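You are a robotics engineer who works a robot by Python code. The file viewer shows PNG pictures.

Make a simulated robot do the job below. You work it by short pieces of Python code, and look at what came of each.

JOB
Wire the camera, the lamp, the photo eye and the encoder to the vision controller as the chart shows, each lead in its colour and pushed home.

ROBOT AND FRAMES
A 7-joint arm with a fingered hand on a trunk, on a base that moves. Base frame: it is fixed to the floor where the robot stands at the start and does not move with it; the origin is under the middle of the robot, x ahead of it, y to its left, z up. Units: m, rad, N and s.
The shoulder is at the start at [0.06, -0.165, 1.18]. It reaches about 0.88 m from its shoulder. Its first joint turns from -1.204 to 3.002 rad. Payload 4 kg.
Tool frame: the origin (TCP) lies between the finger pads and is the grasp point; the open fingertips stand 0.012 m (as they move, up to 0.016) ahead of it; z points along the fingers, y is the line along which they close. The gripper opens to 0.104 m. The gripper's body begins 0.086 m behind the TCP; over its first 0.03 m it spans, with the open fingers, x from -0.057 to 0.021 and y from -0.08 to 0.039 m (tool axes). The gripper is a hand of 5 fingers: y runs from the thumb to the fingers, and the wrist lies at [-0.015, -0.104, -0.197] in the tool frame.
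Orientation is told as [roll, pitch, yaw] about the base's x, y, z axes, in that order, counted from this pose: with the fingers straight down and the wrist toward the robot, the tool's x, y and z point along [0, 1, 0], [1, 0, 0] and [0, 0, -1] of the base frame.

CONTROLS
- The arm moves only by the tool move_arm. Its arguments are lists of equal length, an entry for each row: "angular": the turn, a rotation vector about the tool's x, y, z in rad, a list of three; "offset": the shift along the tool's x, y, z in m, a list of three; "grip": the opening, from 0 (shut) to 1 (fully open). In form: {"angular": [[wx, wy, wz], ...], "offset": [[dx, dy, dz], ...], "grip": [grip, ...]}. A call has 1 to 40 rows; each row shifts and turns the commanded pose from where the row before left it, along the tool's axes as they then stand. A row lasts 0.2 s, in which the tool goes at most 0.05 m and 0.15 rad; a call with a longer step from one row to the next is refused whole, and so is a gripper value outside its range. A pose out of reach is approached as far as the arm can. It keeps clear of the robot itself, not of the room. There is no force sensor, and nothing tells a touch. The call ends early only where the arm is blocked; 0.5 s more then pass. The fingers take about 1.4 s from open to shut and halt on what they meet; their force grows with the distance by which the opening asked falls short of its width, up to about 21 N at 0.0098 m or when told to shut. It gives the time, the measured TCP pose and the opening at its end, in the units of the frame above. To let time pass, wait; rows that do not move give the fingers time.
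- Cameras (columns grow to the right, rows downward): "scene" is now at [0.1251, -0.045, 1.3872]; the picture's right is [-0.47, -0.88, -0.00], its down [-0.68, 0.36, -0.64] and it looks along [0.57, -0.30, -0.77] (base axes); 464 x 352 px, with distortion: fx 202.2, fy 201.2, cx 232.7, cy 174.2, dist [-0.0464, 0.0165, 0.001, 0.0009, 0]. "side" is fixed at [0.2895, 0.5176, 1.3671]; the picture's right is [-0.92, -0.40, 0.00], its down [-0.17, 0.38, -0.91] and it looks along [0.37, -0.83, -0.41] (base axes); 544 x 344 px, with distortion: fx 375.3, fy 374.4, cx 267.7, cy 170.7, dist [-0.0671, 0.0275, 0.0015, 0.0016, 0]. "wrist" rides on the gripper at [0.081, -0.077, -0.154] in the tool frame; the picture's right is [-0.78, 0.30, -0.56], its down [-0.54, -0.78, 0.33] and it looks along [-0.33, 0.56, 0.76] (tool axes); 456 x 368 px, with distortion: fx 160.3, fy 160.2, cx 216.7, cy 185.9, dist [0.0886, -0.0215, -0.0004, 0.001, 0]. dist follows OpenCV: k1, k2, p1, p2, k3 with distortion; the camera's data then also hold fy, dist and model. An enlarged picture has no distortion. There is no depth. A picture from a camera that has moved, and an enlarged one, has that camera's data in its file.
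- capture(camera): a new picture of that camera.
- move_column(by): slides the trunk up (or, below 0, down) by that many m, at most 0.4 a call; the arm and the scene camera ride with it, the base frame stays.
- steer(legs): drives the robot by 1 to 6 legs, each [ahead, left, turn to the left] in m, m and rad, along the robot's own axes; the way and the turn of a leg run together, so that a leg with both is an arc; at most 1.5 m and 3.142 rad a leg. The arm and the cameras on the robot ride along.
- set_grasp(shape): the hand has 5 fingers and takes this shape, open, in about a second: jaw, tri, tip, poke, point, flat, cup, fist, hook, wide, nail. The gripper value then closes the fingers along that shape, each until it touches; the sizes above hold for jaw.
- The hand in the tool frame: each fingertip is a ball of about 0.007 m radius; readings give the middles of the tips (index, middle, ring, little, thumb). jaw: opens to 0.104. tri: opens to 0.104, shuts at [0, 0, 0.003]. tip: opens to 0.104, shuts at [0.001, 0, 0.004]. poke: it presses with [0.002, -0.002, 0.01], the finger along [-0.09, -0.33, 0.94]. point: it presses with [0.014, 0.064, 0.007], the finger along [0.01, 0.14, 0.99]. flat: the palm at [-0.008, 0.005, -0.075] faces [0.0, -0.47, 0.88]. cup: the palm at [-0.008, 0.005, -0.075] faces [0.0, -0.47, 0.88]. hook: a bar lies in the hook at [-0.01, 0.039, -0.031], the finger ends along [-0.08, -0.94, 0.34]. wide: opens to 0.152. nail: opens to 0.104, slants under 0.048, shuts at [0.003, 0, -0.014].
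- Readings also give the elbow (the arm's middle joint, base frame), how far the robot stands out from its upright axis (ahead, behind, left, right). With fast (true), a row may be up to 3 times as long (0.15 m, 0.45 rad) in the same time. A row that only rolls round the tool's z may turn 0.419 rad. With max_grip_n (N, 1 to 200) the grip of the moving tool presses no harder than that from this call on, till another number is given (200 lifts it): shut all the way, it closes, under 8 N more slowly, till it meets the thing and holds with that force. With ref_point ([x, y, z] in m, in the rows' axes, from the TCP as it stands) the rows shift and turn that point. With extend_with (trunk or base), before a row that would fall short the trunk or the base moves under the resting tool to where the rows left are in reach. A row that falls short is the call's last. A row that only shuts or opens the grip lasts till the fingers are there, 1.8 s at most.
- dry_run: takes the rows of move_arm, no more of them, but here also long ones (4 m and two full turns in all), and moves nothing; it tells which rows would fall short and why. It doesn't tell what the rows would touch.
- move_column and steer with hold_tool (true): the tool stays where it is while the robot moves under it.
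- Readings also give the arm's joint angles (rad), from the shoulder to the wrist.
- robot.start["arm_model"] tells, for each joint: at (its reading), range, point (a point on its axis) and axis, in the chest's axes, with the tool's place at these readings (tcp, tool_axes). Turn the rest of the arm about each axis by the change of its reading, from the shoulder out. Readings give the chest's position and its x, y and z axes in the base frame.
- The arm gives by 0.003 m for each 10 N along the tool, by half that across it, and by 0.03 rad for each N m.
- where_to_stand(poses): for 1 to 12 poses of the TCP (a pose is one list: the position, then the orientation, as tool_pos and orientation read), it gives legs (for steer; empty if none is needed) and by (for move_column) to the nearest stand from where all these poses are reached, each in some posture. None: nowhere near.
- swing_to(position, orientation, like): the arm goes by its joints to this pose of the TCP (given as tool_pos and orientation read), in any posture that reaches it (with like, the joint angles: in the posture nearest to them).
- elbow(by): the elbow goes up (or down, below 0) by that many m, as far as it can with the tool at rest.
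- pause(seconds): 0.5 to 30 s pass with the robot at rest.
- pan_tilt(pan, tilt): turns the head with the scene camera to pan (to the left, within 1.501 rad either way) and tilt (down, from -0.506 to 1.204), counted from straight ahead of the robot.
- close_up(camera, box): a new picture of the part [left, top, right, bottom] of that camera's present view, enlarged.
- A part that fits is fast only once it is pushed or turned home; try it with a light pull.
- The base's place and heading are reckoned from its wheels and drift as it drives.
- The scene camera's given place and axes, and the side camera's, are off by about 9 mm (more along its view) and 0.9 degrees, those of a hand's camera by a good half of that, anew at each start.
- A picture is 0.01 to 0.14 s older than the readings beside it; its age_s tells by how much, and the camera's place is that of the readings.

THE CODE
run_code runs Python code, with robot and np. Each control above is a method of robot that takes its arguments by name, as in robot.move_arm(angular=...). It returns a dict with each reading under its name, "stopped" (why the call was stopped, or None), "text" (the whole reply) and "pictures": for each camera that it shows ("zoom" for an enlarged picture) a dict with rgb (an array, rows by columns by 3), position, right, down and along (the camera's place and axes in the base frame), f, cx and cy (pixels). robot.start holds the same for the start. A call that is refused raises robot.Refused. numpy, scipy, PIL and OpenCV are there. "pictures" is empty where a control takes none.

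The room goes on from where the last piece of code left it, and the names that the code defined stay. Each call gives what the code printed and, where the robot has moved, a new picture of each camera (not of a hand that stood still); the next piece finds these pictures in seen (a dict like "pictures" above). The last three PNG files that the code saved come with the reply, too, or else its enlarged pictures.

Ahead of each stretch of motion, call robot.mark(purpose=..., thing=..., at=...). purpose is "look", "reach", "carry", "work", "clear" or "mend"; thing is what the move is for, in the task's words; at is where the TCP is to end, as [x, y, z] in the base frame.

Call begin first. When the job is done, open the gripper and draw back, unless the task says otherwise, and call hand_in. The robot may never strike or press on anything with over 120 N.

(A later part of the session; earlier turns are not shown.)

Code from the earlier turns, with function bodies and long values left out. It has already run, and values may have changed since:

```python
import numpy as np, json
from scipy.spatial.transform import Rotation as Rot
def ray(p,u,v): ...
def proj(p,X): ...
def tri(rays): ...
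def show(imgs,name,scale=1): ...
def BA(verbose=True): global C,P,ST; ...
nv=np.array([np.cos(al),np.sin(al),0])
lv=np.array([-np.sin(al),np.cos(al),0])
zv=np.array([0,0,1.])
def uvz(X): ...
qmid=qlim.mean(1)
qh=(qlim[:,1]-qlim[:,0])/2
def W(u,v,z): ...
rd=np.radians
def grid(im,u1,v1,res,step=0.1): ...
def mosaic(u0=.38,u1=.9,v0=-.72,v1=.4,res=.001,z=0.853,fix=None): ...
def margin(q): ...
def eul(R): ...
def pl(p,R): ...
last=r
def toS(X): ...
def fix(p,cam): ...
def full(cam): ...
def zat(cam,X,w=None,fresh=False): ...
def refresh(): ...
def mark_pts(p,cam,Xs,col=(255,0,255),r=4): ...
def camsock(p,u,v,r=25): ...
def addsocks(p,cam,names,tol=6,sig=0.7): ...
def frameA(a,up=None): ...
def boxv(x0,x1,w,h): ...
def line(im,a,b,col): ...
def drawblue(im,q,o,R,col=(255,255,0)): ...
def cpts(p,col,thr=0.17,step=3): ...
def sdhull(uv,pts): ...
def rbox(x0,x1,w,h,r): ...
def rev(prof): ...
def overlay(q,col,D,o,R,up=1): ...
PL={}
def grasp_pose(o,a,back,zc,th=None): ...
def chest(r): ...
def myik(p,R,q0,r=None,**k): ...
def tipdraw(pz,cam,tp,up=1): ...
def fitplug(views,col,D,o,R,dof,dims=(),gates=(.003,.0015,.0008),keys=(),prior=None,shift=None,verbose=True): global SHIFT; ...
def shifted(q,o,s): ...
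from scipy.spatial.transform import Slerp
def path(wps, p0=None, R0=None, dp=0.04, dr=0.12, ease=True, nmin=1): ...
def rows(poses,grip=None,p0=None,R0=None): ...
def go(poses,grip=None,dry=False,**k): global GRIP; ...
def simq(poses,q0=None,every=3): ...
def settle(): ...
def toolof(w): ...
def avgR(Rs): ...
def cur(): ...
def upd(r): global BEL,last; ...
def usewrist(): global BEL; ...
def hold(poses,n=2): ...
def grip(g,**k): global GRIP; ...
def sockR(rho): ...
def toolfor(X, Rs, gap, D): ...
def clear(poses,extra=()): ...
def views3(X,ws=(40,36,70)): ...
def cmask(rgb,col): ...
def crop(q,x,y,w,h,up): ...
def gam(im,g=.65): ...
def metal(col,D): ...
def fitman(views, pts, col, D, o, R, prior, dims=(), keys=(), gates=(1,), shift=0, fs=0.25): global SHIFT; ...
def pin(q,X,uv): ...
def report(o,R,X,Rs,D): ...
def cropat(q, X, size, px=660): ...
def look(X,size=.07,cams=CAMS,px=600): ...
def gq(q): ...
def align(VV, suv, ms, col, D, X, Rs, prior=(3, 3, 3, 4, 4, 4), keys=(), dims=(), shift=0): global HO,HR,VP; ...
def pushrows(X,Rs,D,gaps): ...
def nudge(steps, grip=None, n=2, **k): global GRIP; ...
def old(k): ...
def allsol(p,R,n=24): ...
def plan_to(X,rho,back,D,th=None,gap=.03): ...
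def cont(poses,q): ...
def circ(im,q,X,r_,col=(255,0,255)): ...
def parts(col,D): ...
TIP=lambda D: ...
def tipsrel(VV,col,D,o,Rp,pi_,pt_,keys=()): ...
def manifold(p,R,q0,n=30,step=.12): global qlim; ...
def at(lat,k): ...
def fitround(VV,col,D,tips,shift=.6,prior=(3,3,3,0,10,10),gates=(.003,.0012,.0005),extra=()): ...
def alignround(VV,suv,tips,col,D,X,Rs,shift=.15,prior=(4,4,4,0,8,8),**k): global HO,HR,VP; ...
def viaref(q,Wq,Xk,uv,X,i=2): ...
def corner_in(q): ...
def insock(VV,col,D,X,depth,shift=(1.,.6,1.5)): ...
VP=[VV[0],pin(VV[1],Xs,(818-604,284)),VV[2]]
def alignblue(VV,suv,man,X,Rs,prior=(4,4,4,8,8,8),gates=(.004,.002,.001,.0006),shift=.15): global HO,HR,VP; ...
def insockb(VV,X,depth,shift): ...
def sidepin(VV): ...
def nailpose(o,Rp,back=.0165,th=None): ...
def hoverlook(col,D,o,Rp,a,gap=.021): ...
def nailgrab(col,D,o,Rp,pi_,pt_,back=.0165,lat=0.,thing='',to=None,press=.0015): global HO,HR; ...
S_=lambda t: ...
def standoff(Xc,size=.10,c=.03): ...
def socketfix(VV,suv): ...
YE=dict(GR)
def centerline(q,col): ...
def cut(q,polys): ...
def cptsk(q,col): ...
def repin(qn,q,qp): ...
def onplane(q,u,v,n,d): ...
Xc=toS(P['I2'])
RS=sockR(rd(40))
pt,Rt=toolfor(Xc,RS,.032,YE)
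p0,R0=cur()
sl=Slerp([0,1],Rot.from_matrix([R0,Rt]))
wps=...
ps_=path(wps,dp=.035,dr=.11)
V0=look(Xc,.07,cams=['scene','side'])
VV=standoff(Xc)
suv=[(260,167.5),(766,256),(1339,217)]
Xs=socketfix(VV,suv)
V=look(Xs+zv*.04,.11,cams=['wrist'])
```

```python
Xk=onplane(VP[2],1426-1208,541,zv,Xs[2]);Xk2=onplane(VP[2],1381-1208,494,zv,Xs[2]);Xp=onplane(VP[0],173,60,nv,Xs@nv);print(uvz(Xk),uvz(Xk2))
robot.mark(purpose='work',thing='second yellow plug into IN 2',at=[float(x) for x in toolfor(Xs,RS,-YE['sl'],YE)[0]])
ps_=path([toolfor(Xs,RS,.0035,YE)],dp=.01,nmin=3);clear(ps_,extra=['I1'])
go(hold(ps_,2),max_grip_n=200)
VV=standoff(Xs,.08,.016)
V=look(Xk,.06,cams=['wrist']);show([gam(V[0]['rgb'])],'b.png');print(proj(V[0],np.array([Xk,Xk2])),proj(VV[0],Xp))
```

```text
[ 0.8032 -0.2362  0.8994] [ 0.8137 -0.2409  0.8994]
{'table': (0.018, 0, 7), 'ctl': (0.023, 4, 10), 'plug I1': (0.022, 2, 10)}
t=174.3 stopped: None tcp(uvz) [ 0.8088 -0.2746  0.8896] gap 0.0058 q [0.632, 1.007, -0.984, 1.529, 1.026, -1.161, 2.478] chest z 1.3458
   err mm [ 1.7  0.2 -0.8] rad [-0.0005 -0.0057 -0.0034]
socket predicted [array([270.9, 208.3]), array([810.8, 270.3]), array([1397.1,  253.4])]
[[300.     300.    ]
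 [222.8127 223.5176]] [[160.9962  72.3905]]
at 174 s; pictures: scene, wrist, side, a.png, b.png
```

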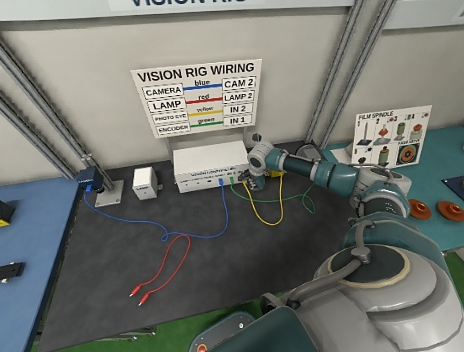

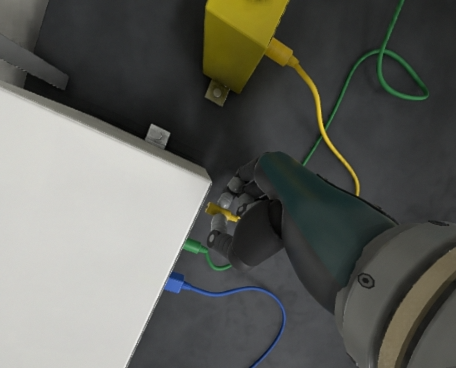

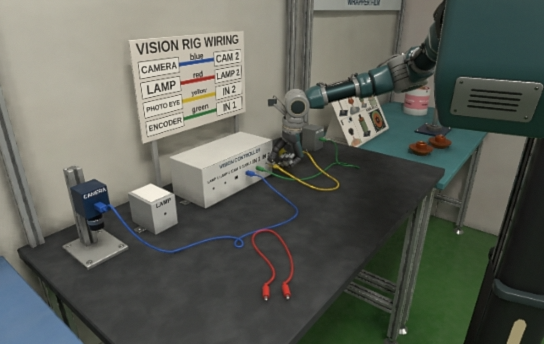

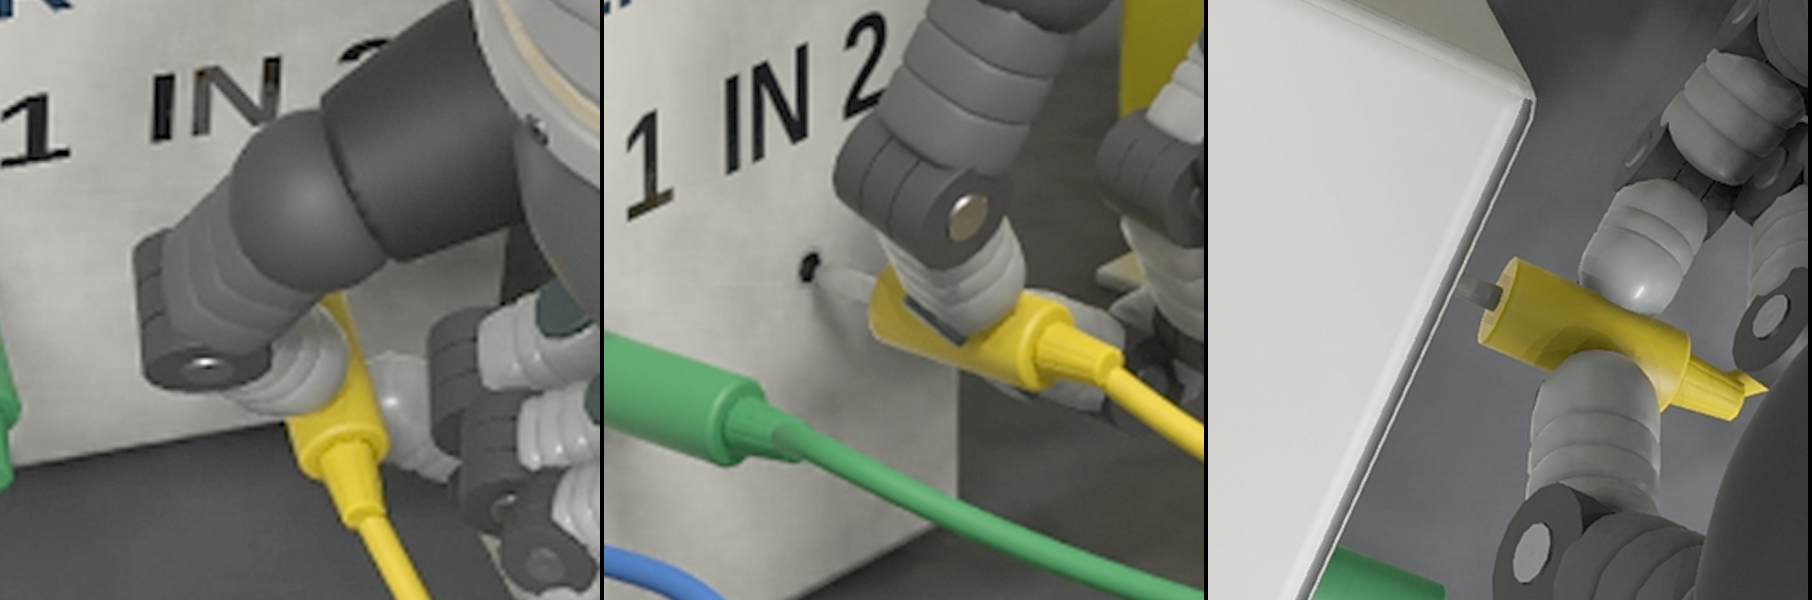

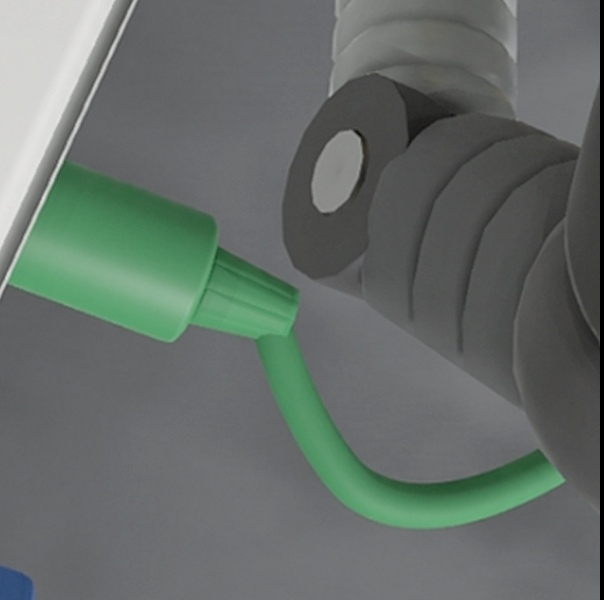

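```python
s0=viaref(VV[0],VV[0],Xp,(164,75),Xs,0)
s2=(viaref(VV[2],V[0],Xk,(298,291),Xs)+viaref(VV[2],V[0],Xk2,(216,217),Xs))/2
suv=[tuple(s0),(810,268),tuple(s2)]
o,Rp=alignround(VV,suv,[None,None,None],'yellow',YE,Xs,RS,shift=.25,prior=(3,3,3,0,3,3),gates=(.003,.0015,.0008,.0005))
dS=(np.array(suv[1])-[604,0]-proj(VV[1],Xs)[0])*8/7
tip=o+Rp[:,0]*YE['sl'];e=(tip-Xs);g0=-(e@nv);e-=nv*(e@nv)
Z=look(Xs-nv*.006,.03,cams=['side']);show([gam(Z[0]['rgb'])],'b.png')
```

```text
fit [(151, 0.22), (181, 0.2), (217, 0.23)] sd [0.2  0.25 0.22 0.31 0.39] shift [[0.2, 0.2], [-0.1, -0.1], [-0.1, 0.1]]
in hand [ 0.0175 -0.0025 -0.0079] axis [ 0.9758 -0.0382  0.2155] theta 12.5 yaw -2.2
tip rel. socket (along,left,up) mm [-2.67  0.57  0.77] axis yaw/pitch deg [-1.1  1. ] rot err [ 0.1 -1.  -1.1]
at 174 s; pictures: fit.png, b.png
```

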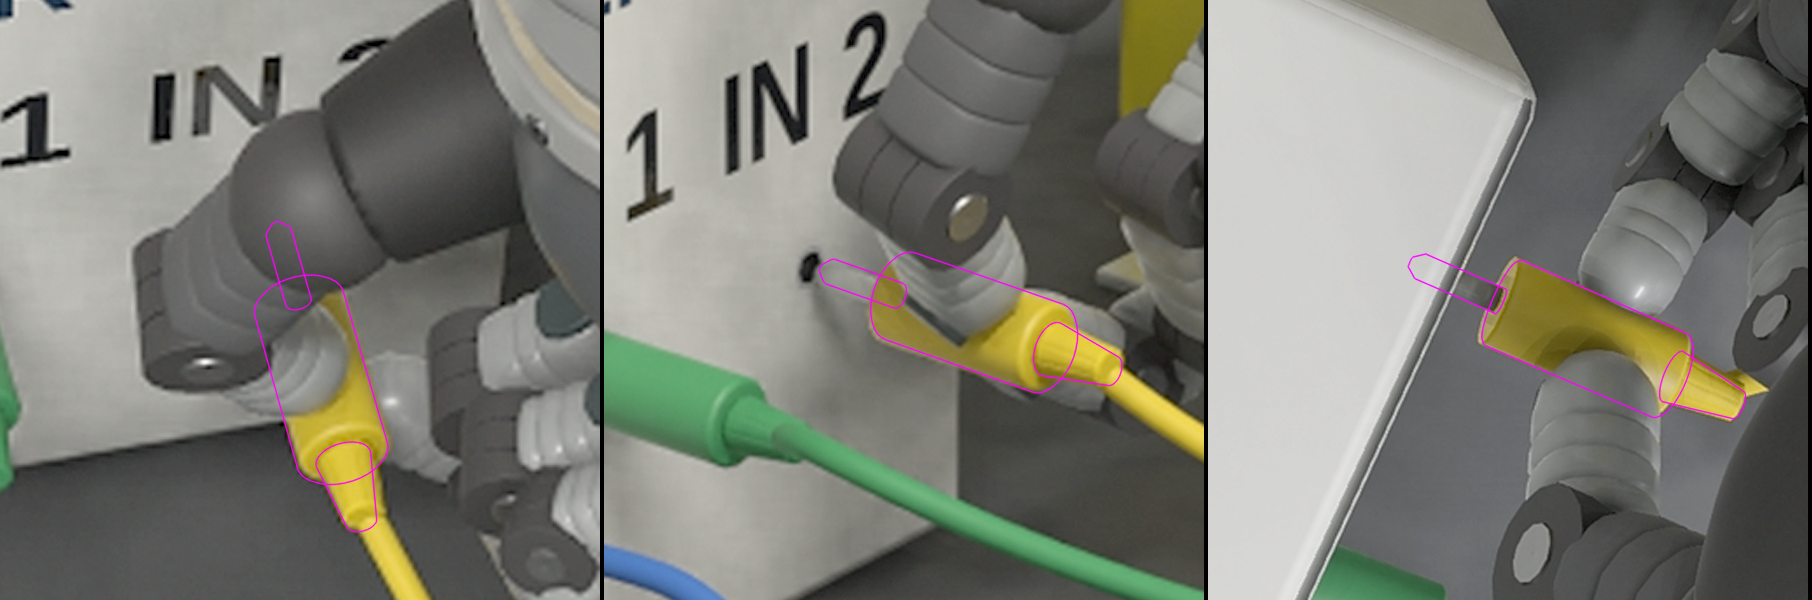

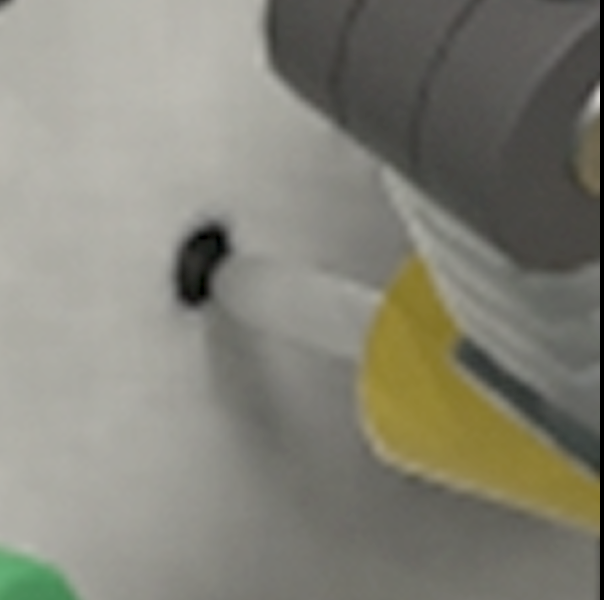

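```python
rw=pushrows(Xs,RS,YE,[.002,.0005,-.001,-.003,-.0055,-.008,-.0105])
rw=[(p+zv*d,R) for (p,R),d in zip(rw,[.0002,.0002,.0002,.0003,.0005,.0008,.0012])]
go(hold(rw),max_grip_n=200)
VV=sidepin(look(Xs-nv*.012,.07));show([gam(q['rgb']) for q in VV],'a.png')
insock(VV,'yellow',YE,Xs,.008,shift=(1.5,.1,1.5));
```

```text
t=176.3 stopped: None tcp(uvz) [ 0.8207 -0.2747  0.8899] gap 0.0056 q [0.691, 0.981, -1.019, 1.457, 1.068, -1.176, 2.417] chest z 1.3447
   err mm [-0.7  1.3 -0.6] rad [-0.0024  0.0044 -0.0006]
fit [(197, 0.3), (236, 0.27), (133, 0.38)] sd [0.32 0.26 0.21 0.63 0.5 ] shift [[0.4, 2.1], [0.0, -0.0], [-0.3, 1.5]]
body front to face mm 5.1 yaw/pitch deg [3.3 1.4]
at 176 s; pictures: scene, wrist, side, a.png, fit.png
```

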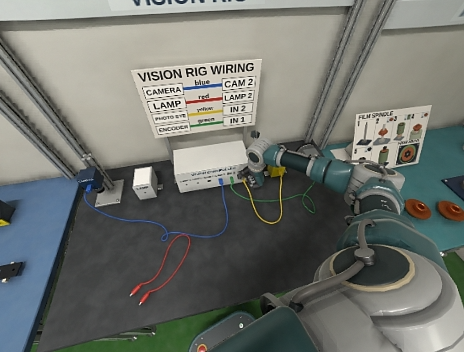

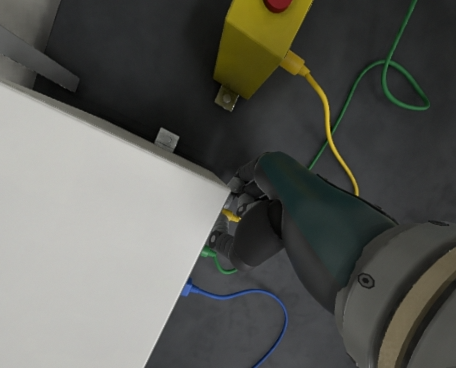

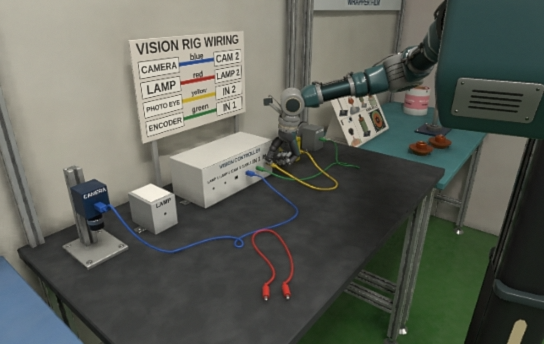

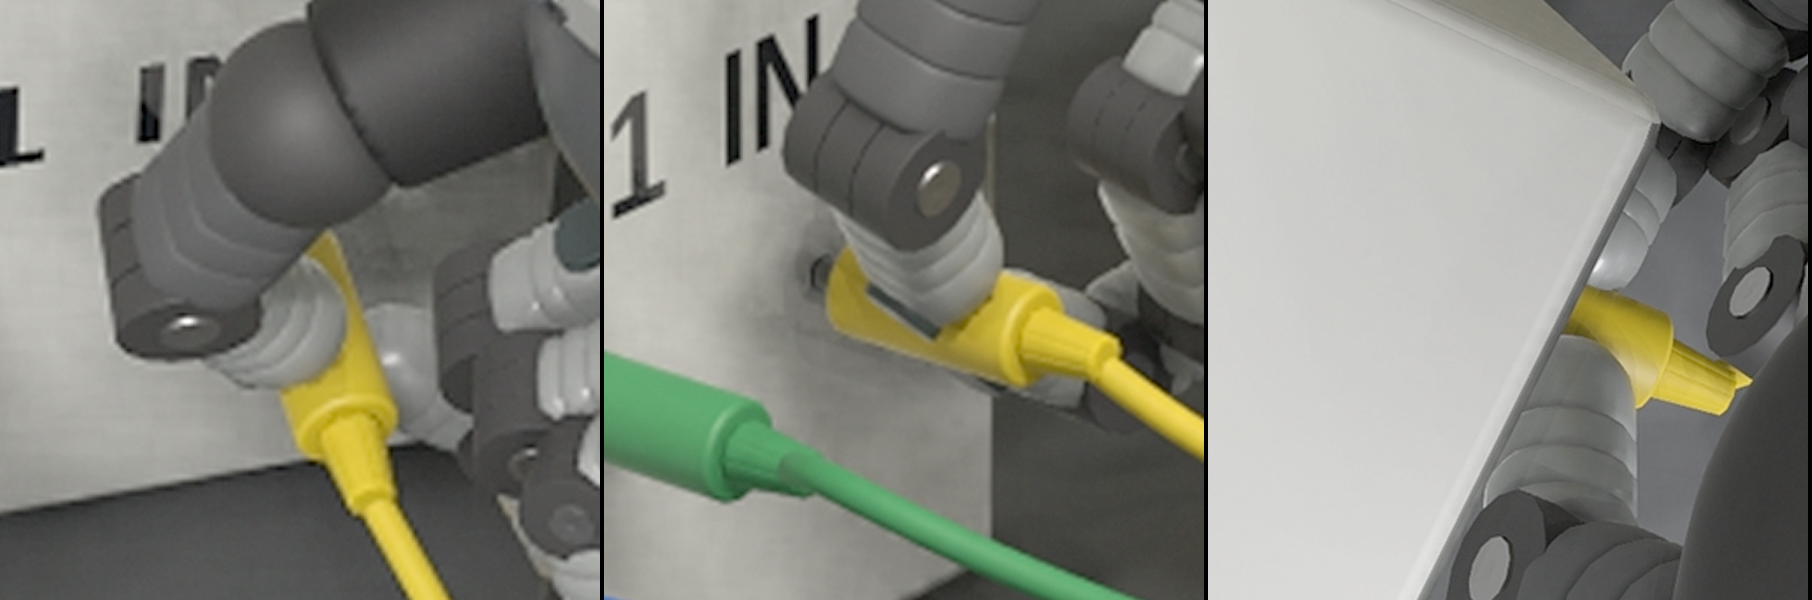

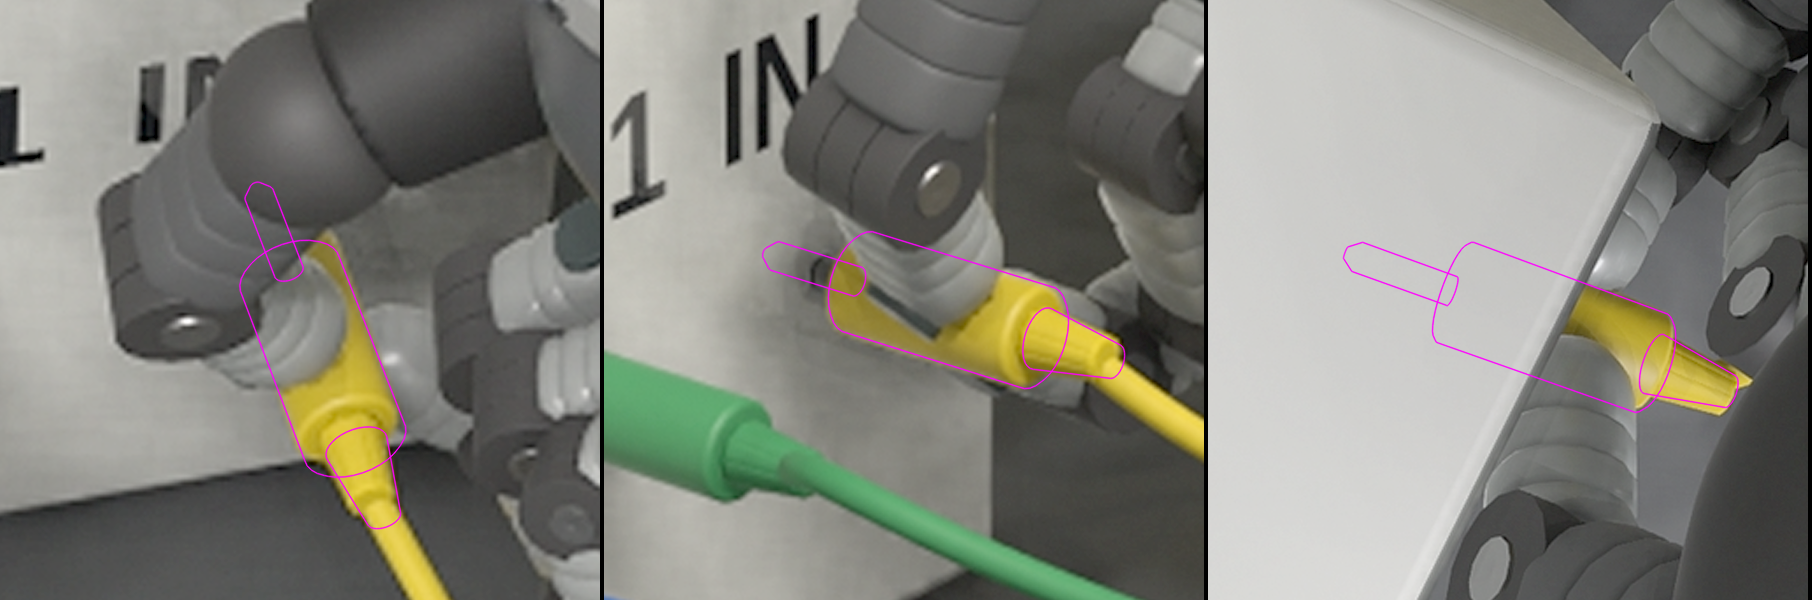

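```python
nudge([nv*.0015+zv*.0006+lv*.0006,nv*.0025+zv*.0005+lv*.0004,nv*.003+zv*.0004+lv*.0003,nv*.003+zv*.0003+lv*.0002,nv*.002+zv*.0002+lv*.0001],n=2)
VV=sidepin(look(Xs-nv*.012,.07));show([gam(q['rgb']) for q in VV],'a.png')
insock(VV,'yellow',YE,Xs,.012,shift=(1.5,.1,1.5));print(last['fingertips'][0],last['fingertips'][4])
```

```text
t=177.7 stopped: None tcp(uvz) [ 0.8275 -0.2739  0.8904] gap 0.0056 q [0.709, 0.956, -1.016, 1.417, 1.072, -1.187, 2.395] chest z 1.3452
fit [(195, 0.29), (239, 0.34), (103, 0.42)] sd [0.34 0.26 0.21 0.67 0.55] shift [[0.0, 1.4], [-0.0, -0.0], [-0.2, 0.5]]
body front to face mm -0.5 yaw/pitch deg [1.5 0.5]
[0.0044, 0.0087, -0.0133] [0.0, -0.0123, -0.0163]
at 178 s; pictures: scene, wrist, side, a.png, fit.png
```

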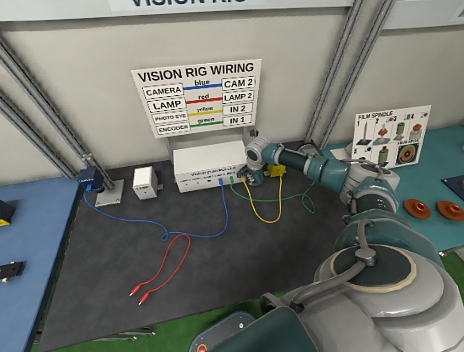

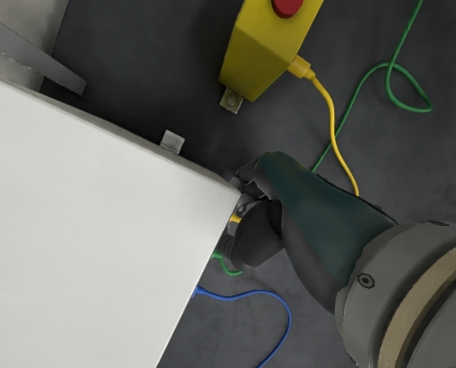

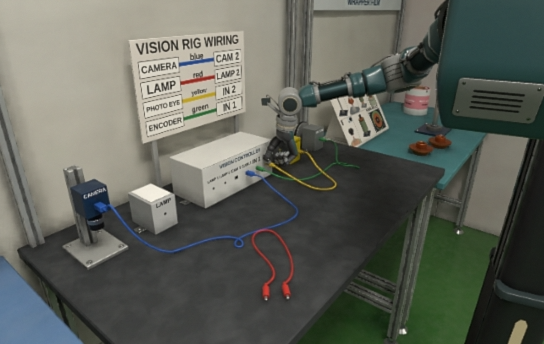

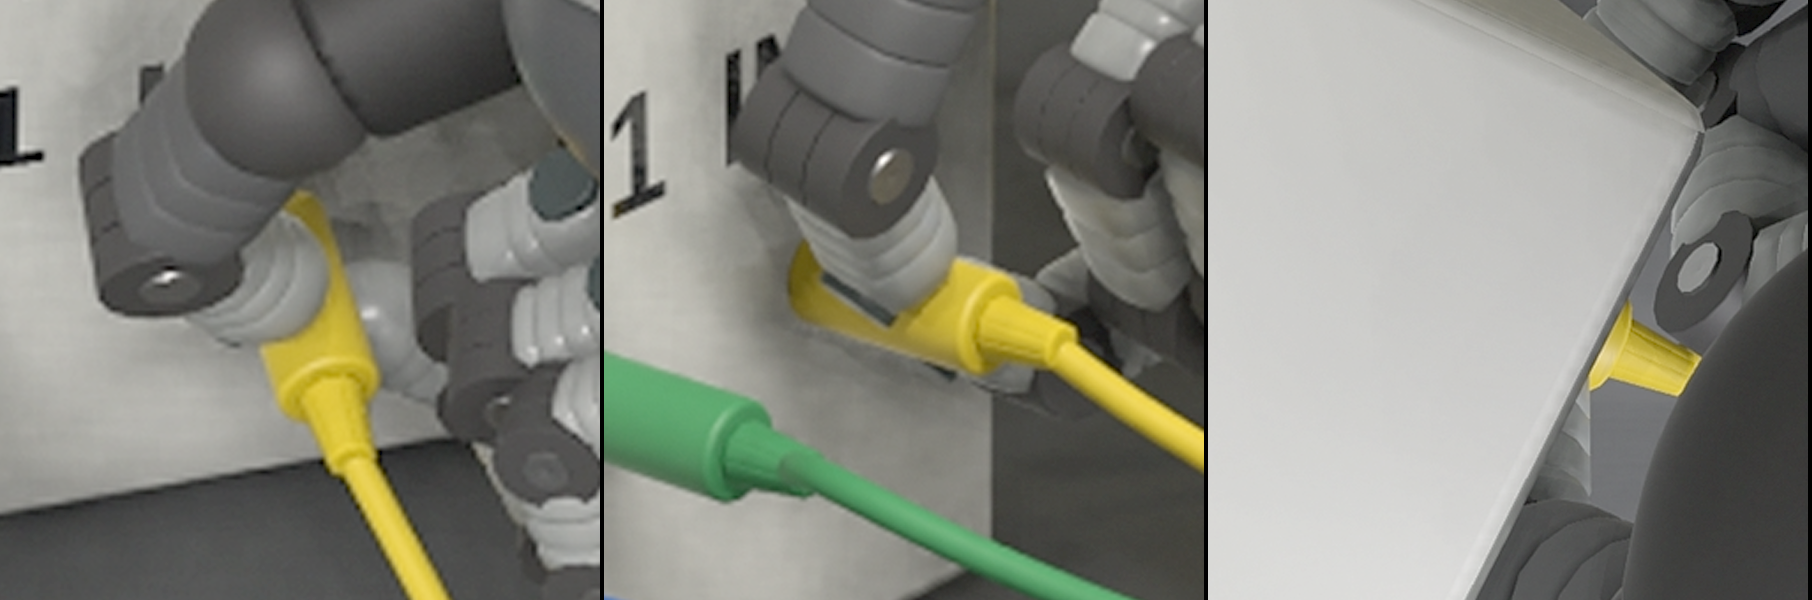

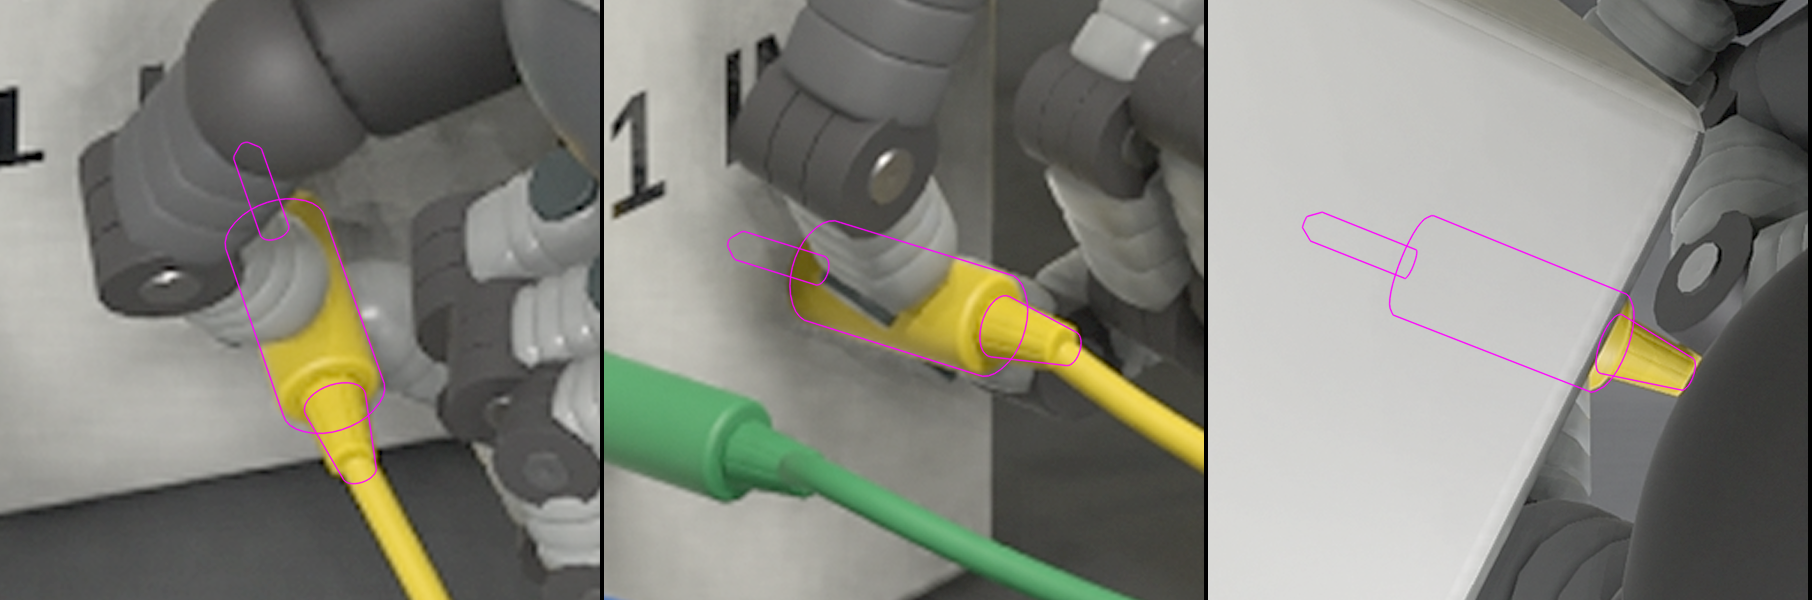

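```python
nudge([-nv*.004-zv*.0006-lv*.0002,-nv*.004-zv*.0006-lv*.0002,-nv*.003-zv*.0004],n=2)
VV=sidepin(look(Xs-nv*.012,.07))
insock(VV,'yellow',YE,Xs,.013,shift=(1.5,.1,1.5));print(last['fingertips'][0],last['fingertips'][4])
V=look(W(.485,.122,.858),.11,cams=['scene','side'],px=800);show([gam(q['rgb']) for q in V],'a.png')
```

```text
t=178.8 stopped: None tcp(uvz) [ 0.825  -0.2739  0.8909] gap 0.005 q [0.693, 0.977, -1.012, 1.457, 1.063, -1.18, 2.416] chest z 1.3453
fit [(199, 0.31), (238, 0.33), (104, 0.42)] sd [0.35 0.26 0.21 0.65 0.54] shift [[0.0, 1.6], [-0.0, -0.0], [0.4, 1.1]]
body front to face mm -0.5 yaw/pitch deg [0.9 0.2]
[0.0044, 0.0087, -0.0133] [0.0026, -0.0116, -0.0154]
at 179 s; pictures: scene, wrist, side, fit.png, a.png
```

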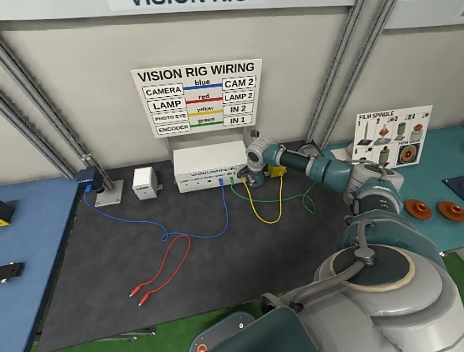

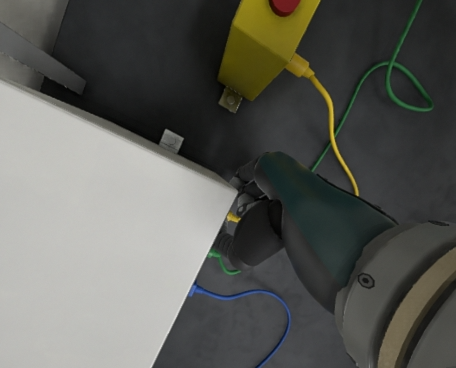

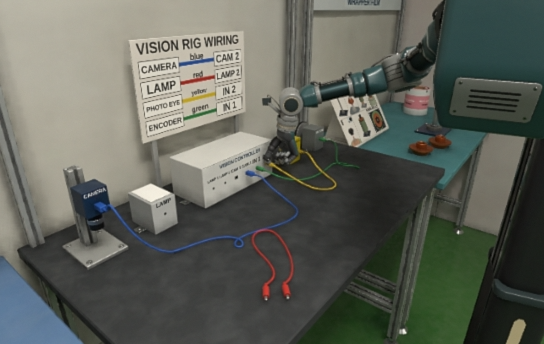

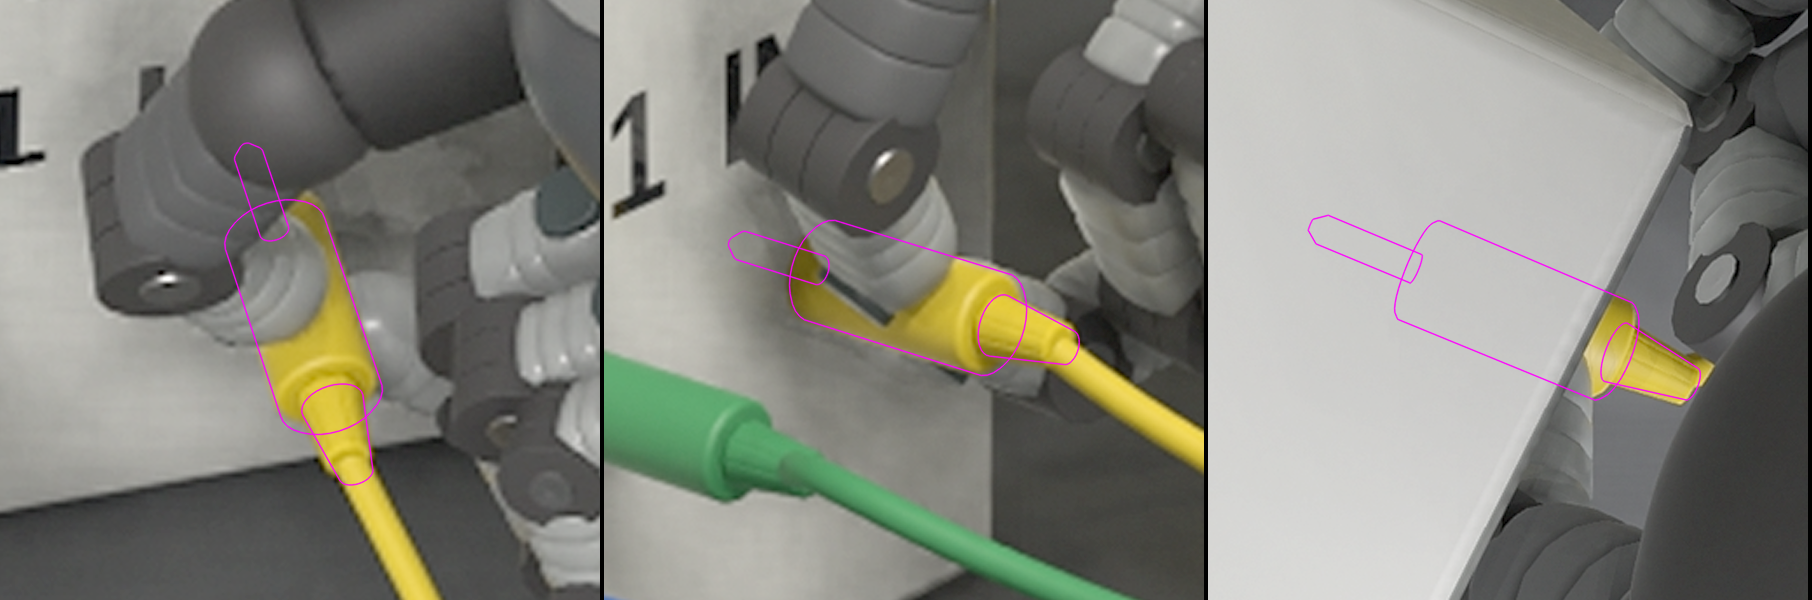

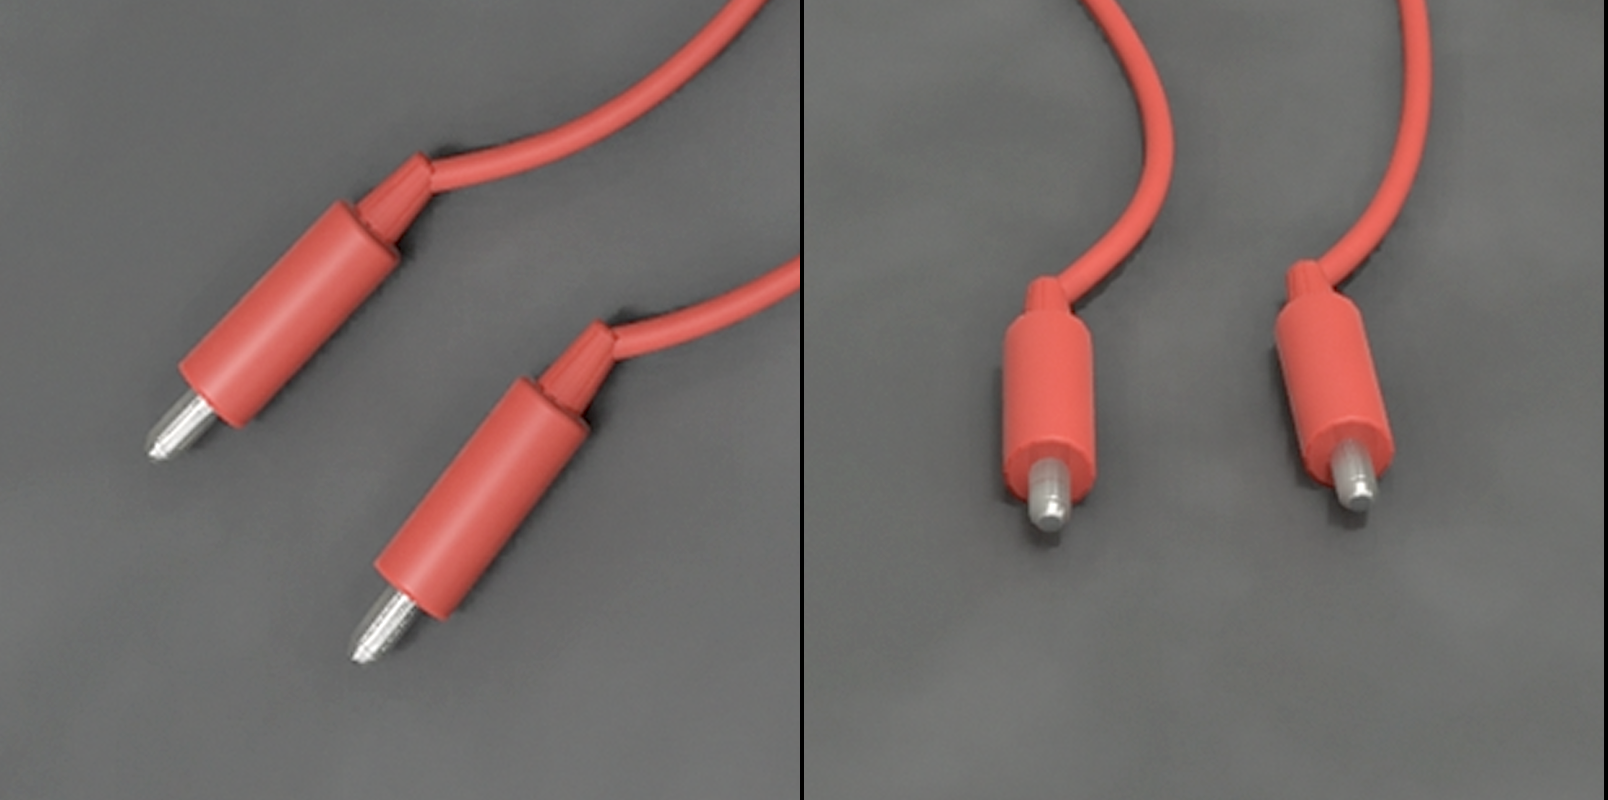

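```python
RE=dict(L=.031,r=.0062,bl=.011,pr=.00275,sl=.0115,br=.0024)
ims=[gam(q['rgb']) for q in V];res={}
for nm,t0,t1,b0,b1 in [('r1',(152,455),(1050-804,522),(427,162),(1045-804,288)),('r2',(357,660),(1360-804,503),(607,328),(1305-804,272))]:
    Xt_,e=tri([ray(V[0],*t0),ray(V[1],*t1)]);Xr,e2=tri([ray(V[0],*b0),ray(V[1],*b1)]);print(nm,uvz(Xt_),uvz(Xr),np.linalg.norm(Xt_-Xr),e,e2)
    Rp=frameA((Xt_-Xr)*[1,1,0]);o=Xt_-Rp[:,0]*RE['sl']
    o,Rp,D=fitman(V,[cpts(q,'red') for q in V],'red',RE,o,Rp,[3,3,2,0,1,5],dims=('L','r','sl','bl'),gates=(.003,.0015,.0006),shift=.7,keys=[(0,TIP,*t0,.25),(1,TIP,*t1,.25)])
    print(uvz(o),np.degrees(np.arctan2(Rp[1,0],Rp[0,0])),D);PL[nm]=(o,Rp);res[nm]=D
    ims=[overlay(dict(shifted(q,o,s),rgb=im),'red',D,o,Rp) for q,s,im in zip(V,SHIFT,ims)]
show(ims,'fit.png')
```

```text
r1 [0.4856 0.1542 0.8592] [0.5143 0.12   0.8598] 0.044648708023079145 [0.0004378349925686078, 0.0004378349925687698] [0.00045945848830371923, 0.00045945848830356614]
fit [(300, 0.18), (229, 0.15)] sd [0.5  0.52 0.78 0.57 0.25 0.28 0.05 0.22 1.29] shift [[0.3, 0.5], [-0.5, -0.1]]
[0.4911 0.1474 0.8593] 114.65330399721971 {'L': 0.0263016, 'r': 0.0063093, 'bl': 0.01461, 'pr': 0.00275, 'sl': 0.008715, 'br': 0.0024}
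r2 [0.4556 0.1252 0.8591] [0.4879 0.0943 0.8598] 0.04471881502985416 [0.0005425416301483814, 0.0005425416301484262] [0.00042394433723977955, 0.00042394433723963486]
fit [(309, 0.17), (223, 0.15)] sd [0.5  0.52 0.79 0.53 0.23 0.26 0.05 0.21 1.41] shift [[0.3, 0.5], [-0.6, -0.2]]
[0.4619 0.1191 0.8593] 121.00715011675774 {'L': 0.0262704, 'r': 0.0063515, 'bl': 0.013218, 'pr': 0.00275, 'sl': 0.0088895, 'br': 0.0024}
at 179 s; pictures: fit.png
```

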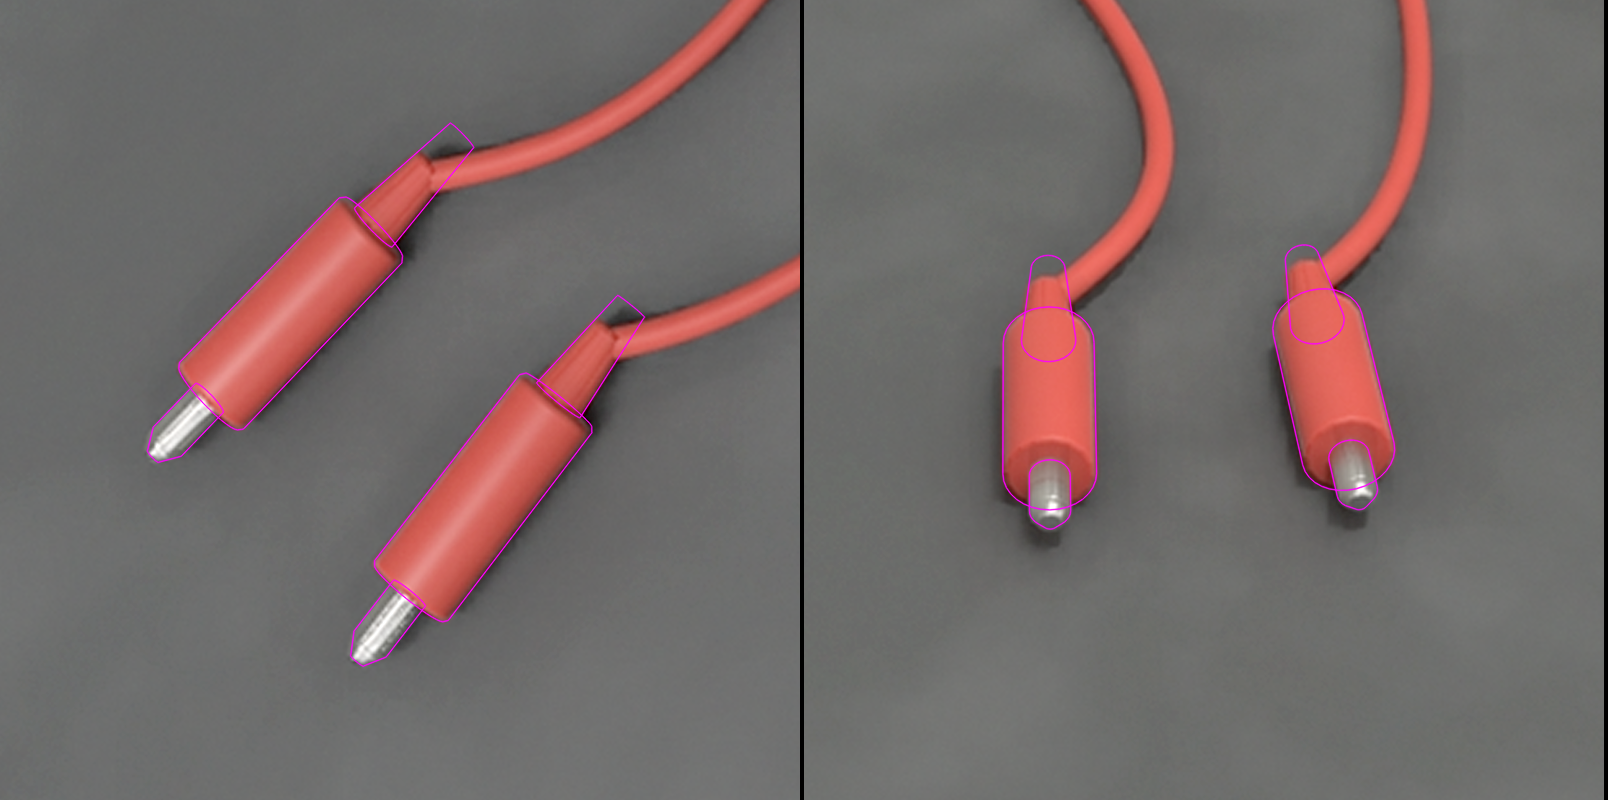

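```python
RE=dict(L=.0262,r=.0062,bl=.0103,pr=.00275,sl=.009)
print(qmid-qh,qmid+qh)
q0=np.array(last['joint angles'])
def rz(z):
    r=dict(last);c=list(r['chest position']);c[2]=z;r['chest position']=c;return r
def contz(poses,q,z):
    mm=9;ee=0;r=rz(z)
    for p,R in poses:
        q,e,ps=myik(p,R,q,r=r,it=25,ns=.1);mm=min(mm,margin(q));ee=max(ee,e)
    return q,mm,ee,ps
for z in (1.345,1.30,1.26,1.22):
    for nm in('r2','r1'):
        pg,Rg,a=nailpose(*PL[nm]);q,mm,ee,ps=contz(path([(pg+zv*.1,Rg),(pg,Rg)]),q0,z);print(z,nm,q.round(2),'%.2f %.4f'%(mm,ee),uvz(ps[3]).round(2))
    for k in('lamp','L2'):
        for rho in(15,25,35,45):
            tg=toolfor(toS(P[k]),sockR(rd(rho)),-.02,RE);q,mm,ee,ps=contz(path([(tg[0]-nv*.08,tg[1]),tg]),q0,z);print('    ',k,rho,q.round(2),'%.2f %.4f'%(mm,ee),uvz(ps[3]).round(2))
```

```text
[-1.1519 -0.4014 -2.5656  0.0349 -2.8623 -2.0071 -3.002 ] [2.9671 2.5656 2.5656 2.5133 2.8623 2.0071 3.002 ]
1.345 r2 [ 0.3   0.37 -1.3   1.89  0.06 -0.99  0.95] 0.29 0.0000 [ 0.44 -0.33  1.04]
1.345 r1 [ 0.36  0.29 -1.3   1.8   0.03 -1.03  1.07] 0.38 0.0000 [ 0.45 -0.3   1.04]
     lamp 15 [ 1.13 -0.4  -0.53  0.03 -0.08 -1.39  2.56] 0.00 0.0362 [ 0.56 -0.04  1.23]
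     lamp 25 [ 0.96 -0.31 -0.52  0.43 -0.01 -1.45  2.51] 0.10 0.0000 [ 0.55 -0.08  1.17]
     lamp 35 [ 0.82 -0.22 -0.46  0.71  0.05 -1.46  2.46] 0.18 0.0000 [ 0.54 -0.11  1.13]
     lamp 45 [ 0.73 -0.16 -0.41  0.87  0.16 -1.4   2.41] 0.23 0.0000 [ 0.53 -0.14  1.11]
     L2 15 [ 0.58  0.03 -0.34  1.19 -0.22 -1.79  2.18] 0.06 0.0000 [ 0.51 -0.21  1.07]
     L2 25 [ 0.55  0.12 -0.35  1.28  0.01 -1.74  2.22] 0.15 0.0000 [ 0.51 -0.24  1.07]
     L2 35 [ 0.51  0.2  -0.33  1.34  0.21 -1.66  2.24] 0.27 0.0000 [ 0.5  -0.27  1.06]
     L2 45 [ 0.48  0.26 -0.3   1.36  0.41 -1.57  2.24] 0.40 0.0000 [ 0.5  -0.29  1.06]
1.3 r2 [ 0.47  0.41 -1.41  2.02  0.12 -1.11  1.09] 0.20 0.0000 [ 0.48 -0.33  1.01]
1.3 r1 [ 0.53  0.33 -1.43  1.92  0.1  -1.15  1.2 ] 0.29 0.0000 [ 0.5  -0.3   1.02]
     lamp 15 [ 1.16 -0.4  -0.55  0.13 -0.03 -1.5   2.53] 0.00 0.0172 [ 0.56 -0.04  1.19]
     lamp 25 [ 0.92 -0.27 -0.51  0.65 -0.01 -1.63  2.49] 0.11 0.0000 [ 0.55 -0.09  1.12]
     lamp 35 [ 0.82 -0.2  -0.46  0.86  0.06 -1.6   2.46] 0.17 0.0000 [ 0.54 -0.12  1.09]
     lamp 45 [ 0.74 -0.15 -0.41  1.    0.17 -1.54  2.43] 0.23 0.0000 [ 0.53 -0.14  1.06]
     L2 15 [ 0.71  0.24 -0.67  1.29  0.18 -1.92  2.4 ] 0.00 0.0091 [ 0.55 -0.26  1.06]
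     L2 25 [ 0.65  0.27 -0.55  1.37  0.26 -1.84  2.37] 0.07 0.0000 [ 0.54 -0.28  1.05]
     L2 35 [ 0.59  0.32 -0.47  1.43  0.39 -1.75  2.37] 0.19 0.0000 [ 0.53 -0.3   1.04]
     L2 45 [ 0.54  0.36 -0.4   1.46  0.53 -1.64  2.34] 0.32 0.0000 [ 0.52 -0.32  1.03]
1.26 r2 [ 0.67  0.41 -1.55  2.12  0.19 -1.19  1.25] 0.13 0.0000 [ 0.54 -0.32  1.01]
1.26 r1 [ 0.73  0.33 -1.55  2.02  0.2  -1.23  1.36] 0.22 0.0000 [ 0.55 -0.29  1.02]
     lamp 15 [ 1.07 -0.34 -0.59  0.48 -0.02 -1.73  2.5 ] 0.00 0.0133 [ 0.56 -0.06  1.12]
     lamp 25 [ 0.94 -0.26 -0.51  0.77 -0.01 -1.75  2.47] 0.02 0.0000 [ 0.55 -0.09  1.08]
     lamp 35 [ 0.85 -0.19 -0.46  0.95  0.08 -1.71  2.46] 0.08 0.0000 [ 0.55 -0.12  1.05]
     lamp 45 [ 0.77 -0.14 -0.42  1.08  0.19 -1.64  2.45] 0.15 0.0000 [ 0.54 -0.14  1.03]
     L2 15 [ 0.96  0.43 -1.07  1.36  0.64 -1.9   2.66] 0.00 0.0029 [ 0.6  -0.31  1.09]
     L2 25 [ 0.81  0.43 -0.81  1.44  0.56 -1.86  2.57] 0.05 0.0000 [ 0.58 -0.32  1.05]
     L2 35 [ 0.72  0.45 -0.65  1.49  0.6  -1.77  2.51] 0.16 0.0000 [ 0.56 -0.33  1.03]
     L2 45 [ 0.63  0.47 -0.53  1.53  0.68 -1.68  2.46] 0.27 0.0000 [ 0.54 -0.34  1.02]
1.22 r2 [ 0.87  0.4  -1.64  2.2   0.29 -1.26  1.39] 0.08 0.0000 [ 0.58 -0.3   1.01]
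1.22 r1 [ 0.92  0.32 -1.64  2.1   0.3  -1.29  1.49] 0.18 0.0000 [ 0.59 -0.28  1.02]
     lamp 15 [ 1.22 -0.2  -1.16  0.61  0.64 -1.79  2.67] 0.00 0.0047 [ 0.59 -0.09  1.11]
     lamp 25 [ 1.03 -0.16 -0.75  0.85  0.3  -1.83  2.59] 0.00 0.0076 [ 0.58 -0.12  1.06]
     lamp 35 [ 0.89 -0.17 -0.5   1.02  0.15 -1.81  2.49] 0.01 0.0000 [ 0.56 -0.12  1.02]
     lamp 45 [ 0.82 -0.12 -0.44  1.14  0.24 -1.74  2.48] 0.08 0.0000 [ 0.55 -0.14  1.  ]
     L2 15 [ 1.18  0.5  -1.32  1.42  0.91 -1.86  2.79] 0.01 0.0000 [ 0.63 -0.32  1.11]
     L2 25 [ 1.03  0.55 -1.08  1.49  0.84 -1.82  2.72] 0.08 0.0000 [ 0.61 -0.34  1.07]
     L2 35 [ 0.89  0.57 -0.86  1.54  0.82 -1.76  2.65] 0.15 0.0000 [ 0.59 -0.36  1.04]
     L2 45 [ 0.76  0.58 -0.68  1.58  0.85 -1.68  2.58] 0.19 0.0000 [ 0.56 -0.37  1.02]
at 179 s; pictures: none, as the robot has not moved
```

```python
o,Rp=PL['r2'];pg,Rg,a=nailpose(o,Rp);yv=np.cross(-zv,a);hov=pg+zv*.021-yv*.001
p0,R0=cur();sl=Slerp([0,1],Rot.from_matrix([R0,Rg]))
wps=[(p0-R0[:,2]*.024-nv*.006,R0),(p0-R0[:,2]*.06-nv*.045+zv*.015,sl(.04).as_matrix()),(W(.62,-.08,.98),sl(.5).as_matrix()),(hov+zv*.055-lv*.012+nv*.01,sl(.96).as_matrix()),(hov,Rg)]
ps_=path(wps,dp=.04,dr=.135);print(len(ps_),uvz(hov))
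clear(ps_[1:],extra=['C2','I1','pe']);simq(ps_);go(ps_,grip=.2,dry=True);
RS=sockR(rd(45));tg=toolfor(toS(P['lamp']),RS,-.02,RE)
clear([toolfor(toS(P['lamp']),RS,g,RE) for g in(.03,-.009)])
sl2=Slerp([0,1],Rot.from_matrix([Rg,tg[1]]))
go([ps_[4],ps_[10],ps_[15],ps_[-1],(W(.62,.1,.96),sl2(.5).as_matrix()),(tg[0]-nv*.06,tg[1]),tg],grip=.2,dry=True);
```

```text
22 [0.4721 0.1078 0.8656]
{'table': (0.022, 20, 7)}
0 0.000 m0.59 [ 0.66  1.03 -0.97  1.52  1.08 -1.2   2.41] el [ 0.51 -0.5   1.2 ] wr [ 0.76 -0.33  1.12]
3 0.000 m0.64 [ 0.5   1.31 -0.88  1.88  1.09 -1.11  2.33] el [ 0.45 -0.55  1.26] wr [ 0.69 -0.35  1.17]
6 0.000 m0.39 [ 0.43  1.28 -0.86  2.13  0.86 -1.11  2.24] el [ 0.45 -0.55  1.25] wr [ 0.63 -0.29  1.18]
9 0.000 m0.24 [ 0.42  1.02 -0.9   2.28  0.58 -1.3   2.08] el [ 0.47 -0.5   1.18] wr [ 0.57 -0.2   1.18]
12 0.000 m0.19 [ 0.45  0.81 -1.04  2.32  0.39 -1.37  1.83] el [ 0.49 -0.45  1.13] wr [ 0.53 -0.14  1.17]
15 0.000 m0.23 [ 0.48  0.62 -1.21  2.29  0.23 -1.36  1.57] el [ 0.49 -0.4   1.09] wr [ 0.48 -0.08  1.15]
18 0.000 m0.35 [ 0.5   0.47 -1.37  2.17  0.15 -1.26  1.29] el [ 0.5  -0.35  1.07] wr [ 0.46 -0.03  1.12]
21 0.000 m0.56 [ 0.45  0.41 -1.44  1.96  0.08 -1.04  1.1 ] el [ 0.48 -0.33  1.06] wr [ 0.45 -0.01  1.05]
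every row is in reach
fingertips at the last pose, as now bent (base frame): [[0.489, -0.011, 0.879], [0.491, -0.037, 0.92], [0.499, -0.053, 0.923], [0.504, -0.065, 0.925], [0.472, -0.023, 0.881]]
{'table': (0.015, 0, 7), 'lamp': (0.009, 1, 10)}
every row is in reach
fingertips at the last pose, as now bent (base frame): [[0.83, -0.112, 0.889], [0.805, -0.127, 0.927], [0.787, -0.124, 0.931], [0.775, -0.12, 0.935], [0.833, -0.099, 0.905]]
at 179 s; pictures: scene, wrist, side
```

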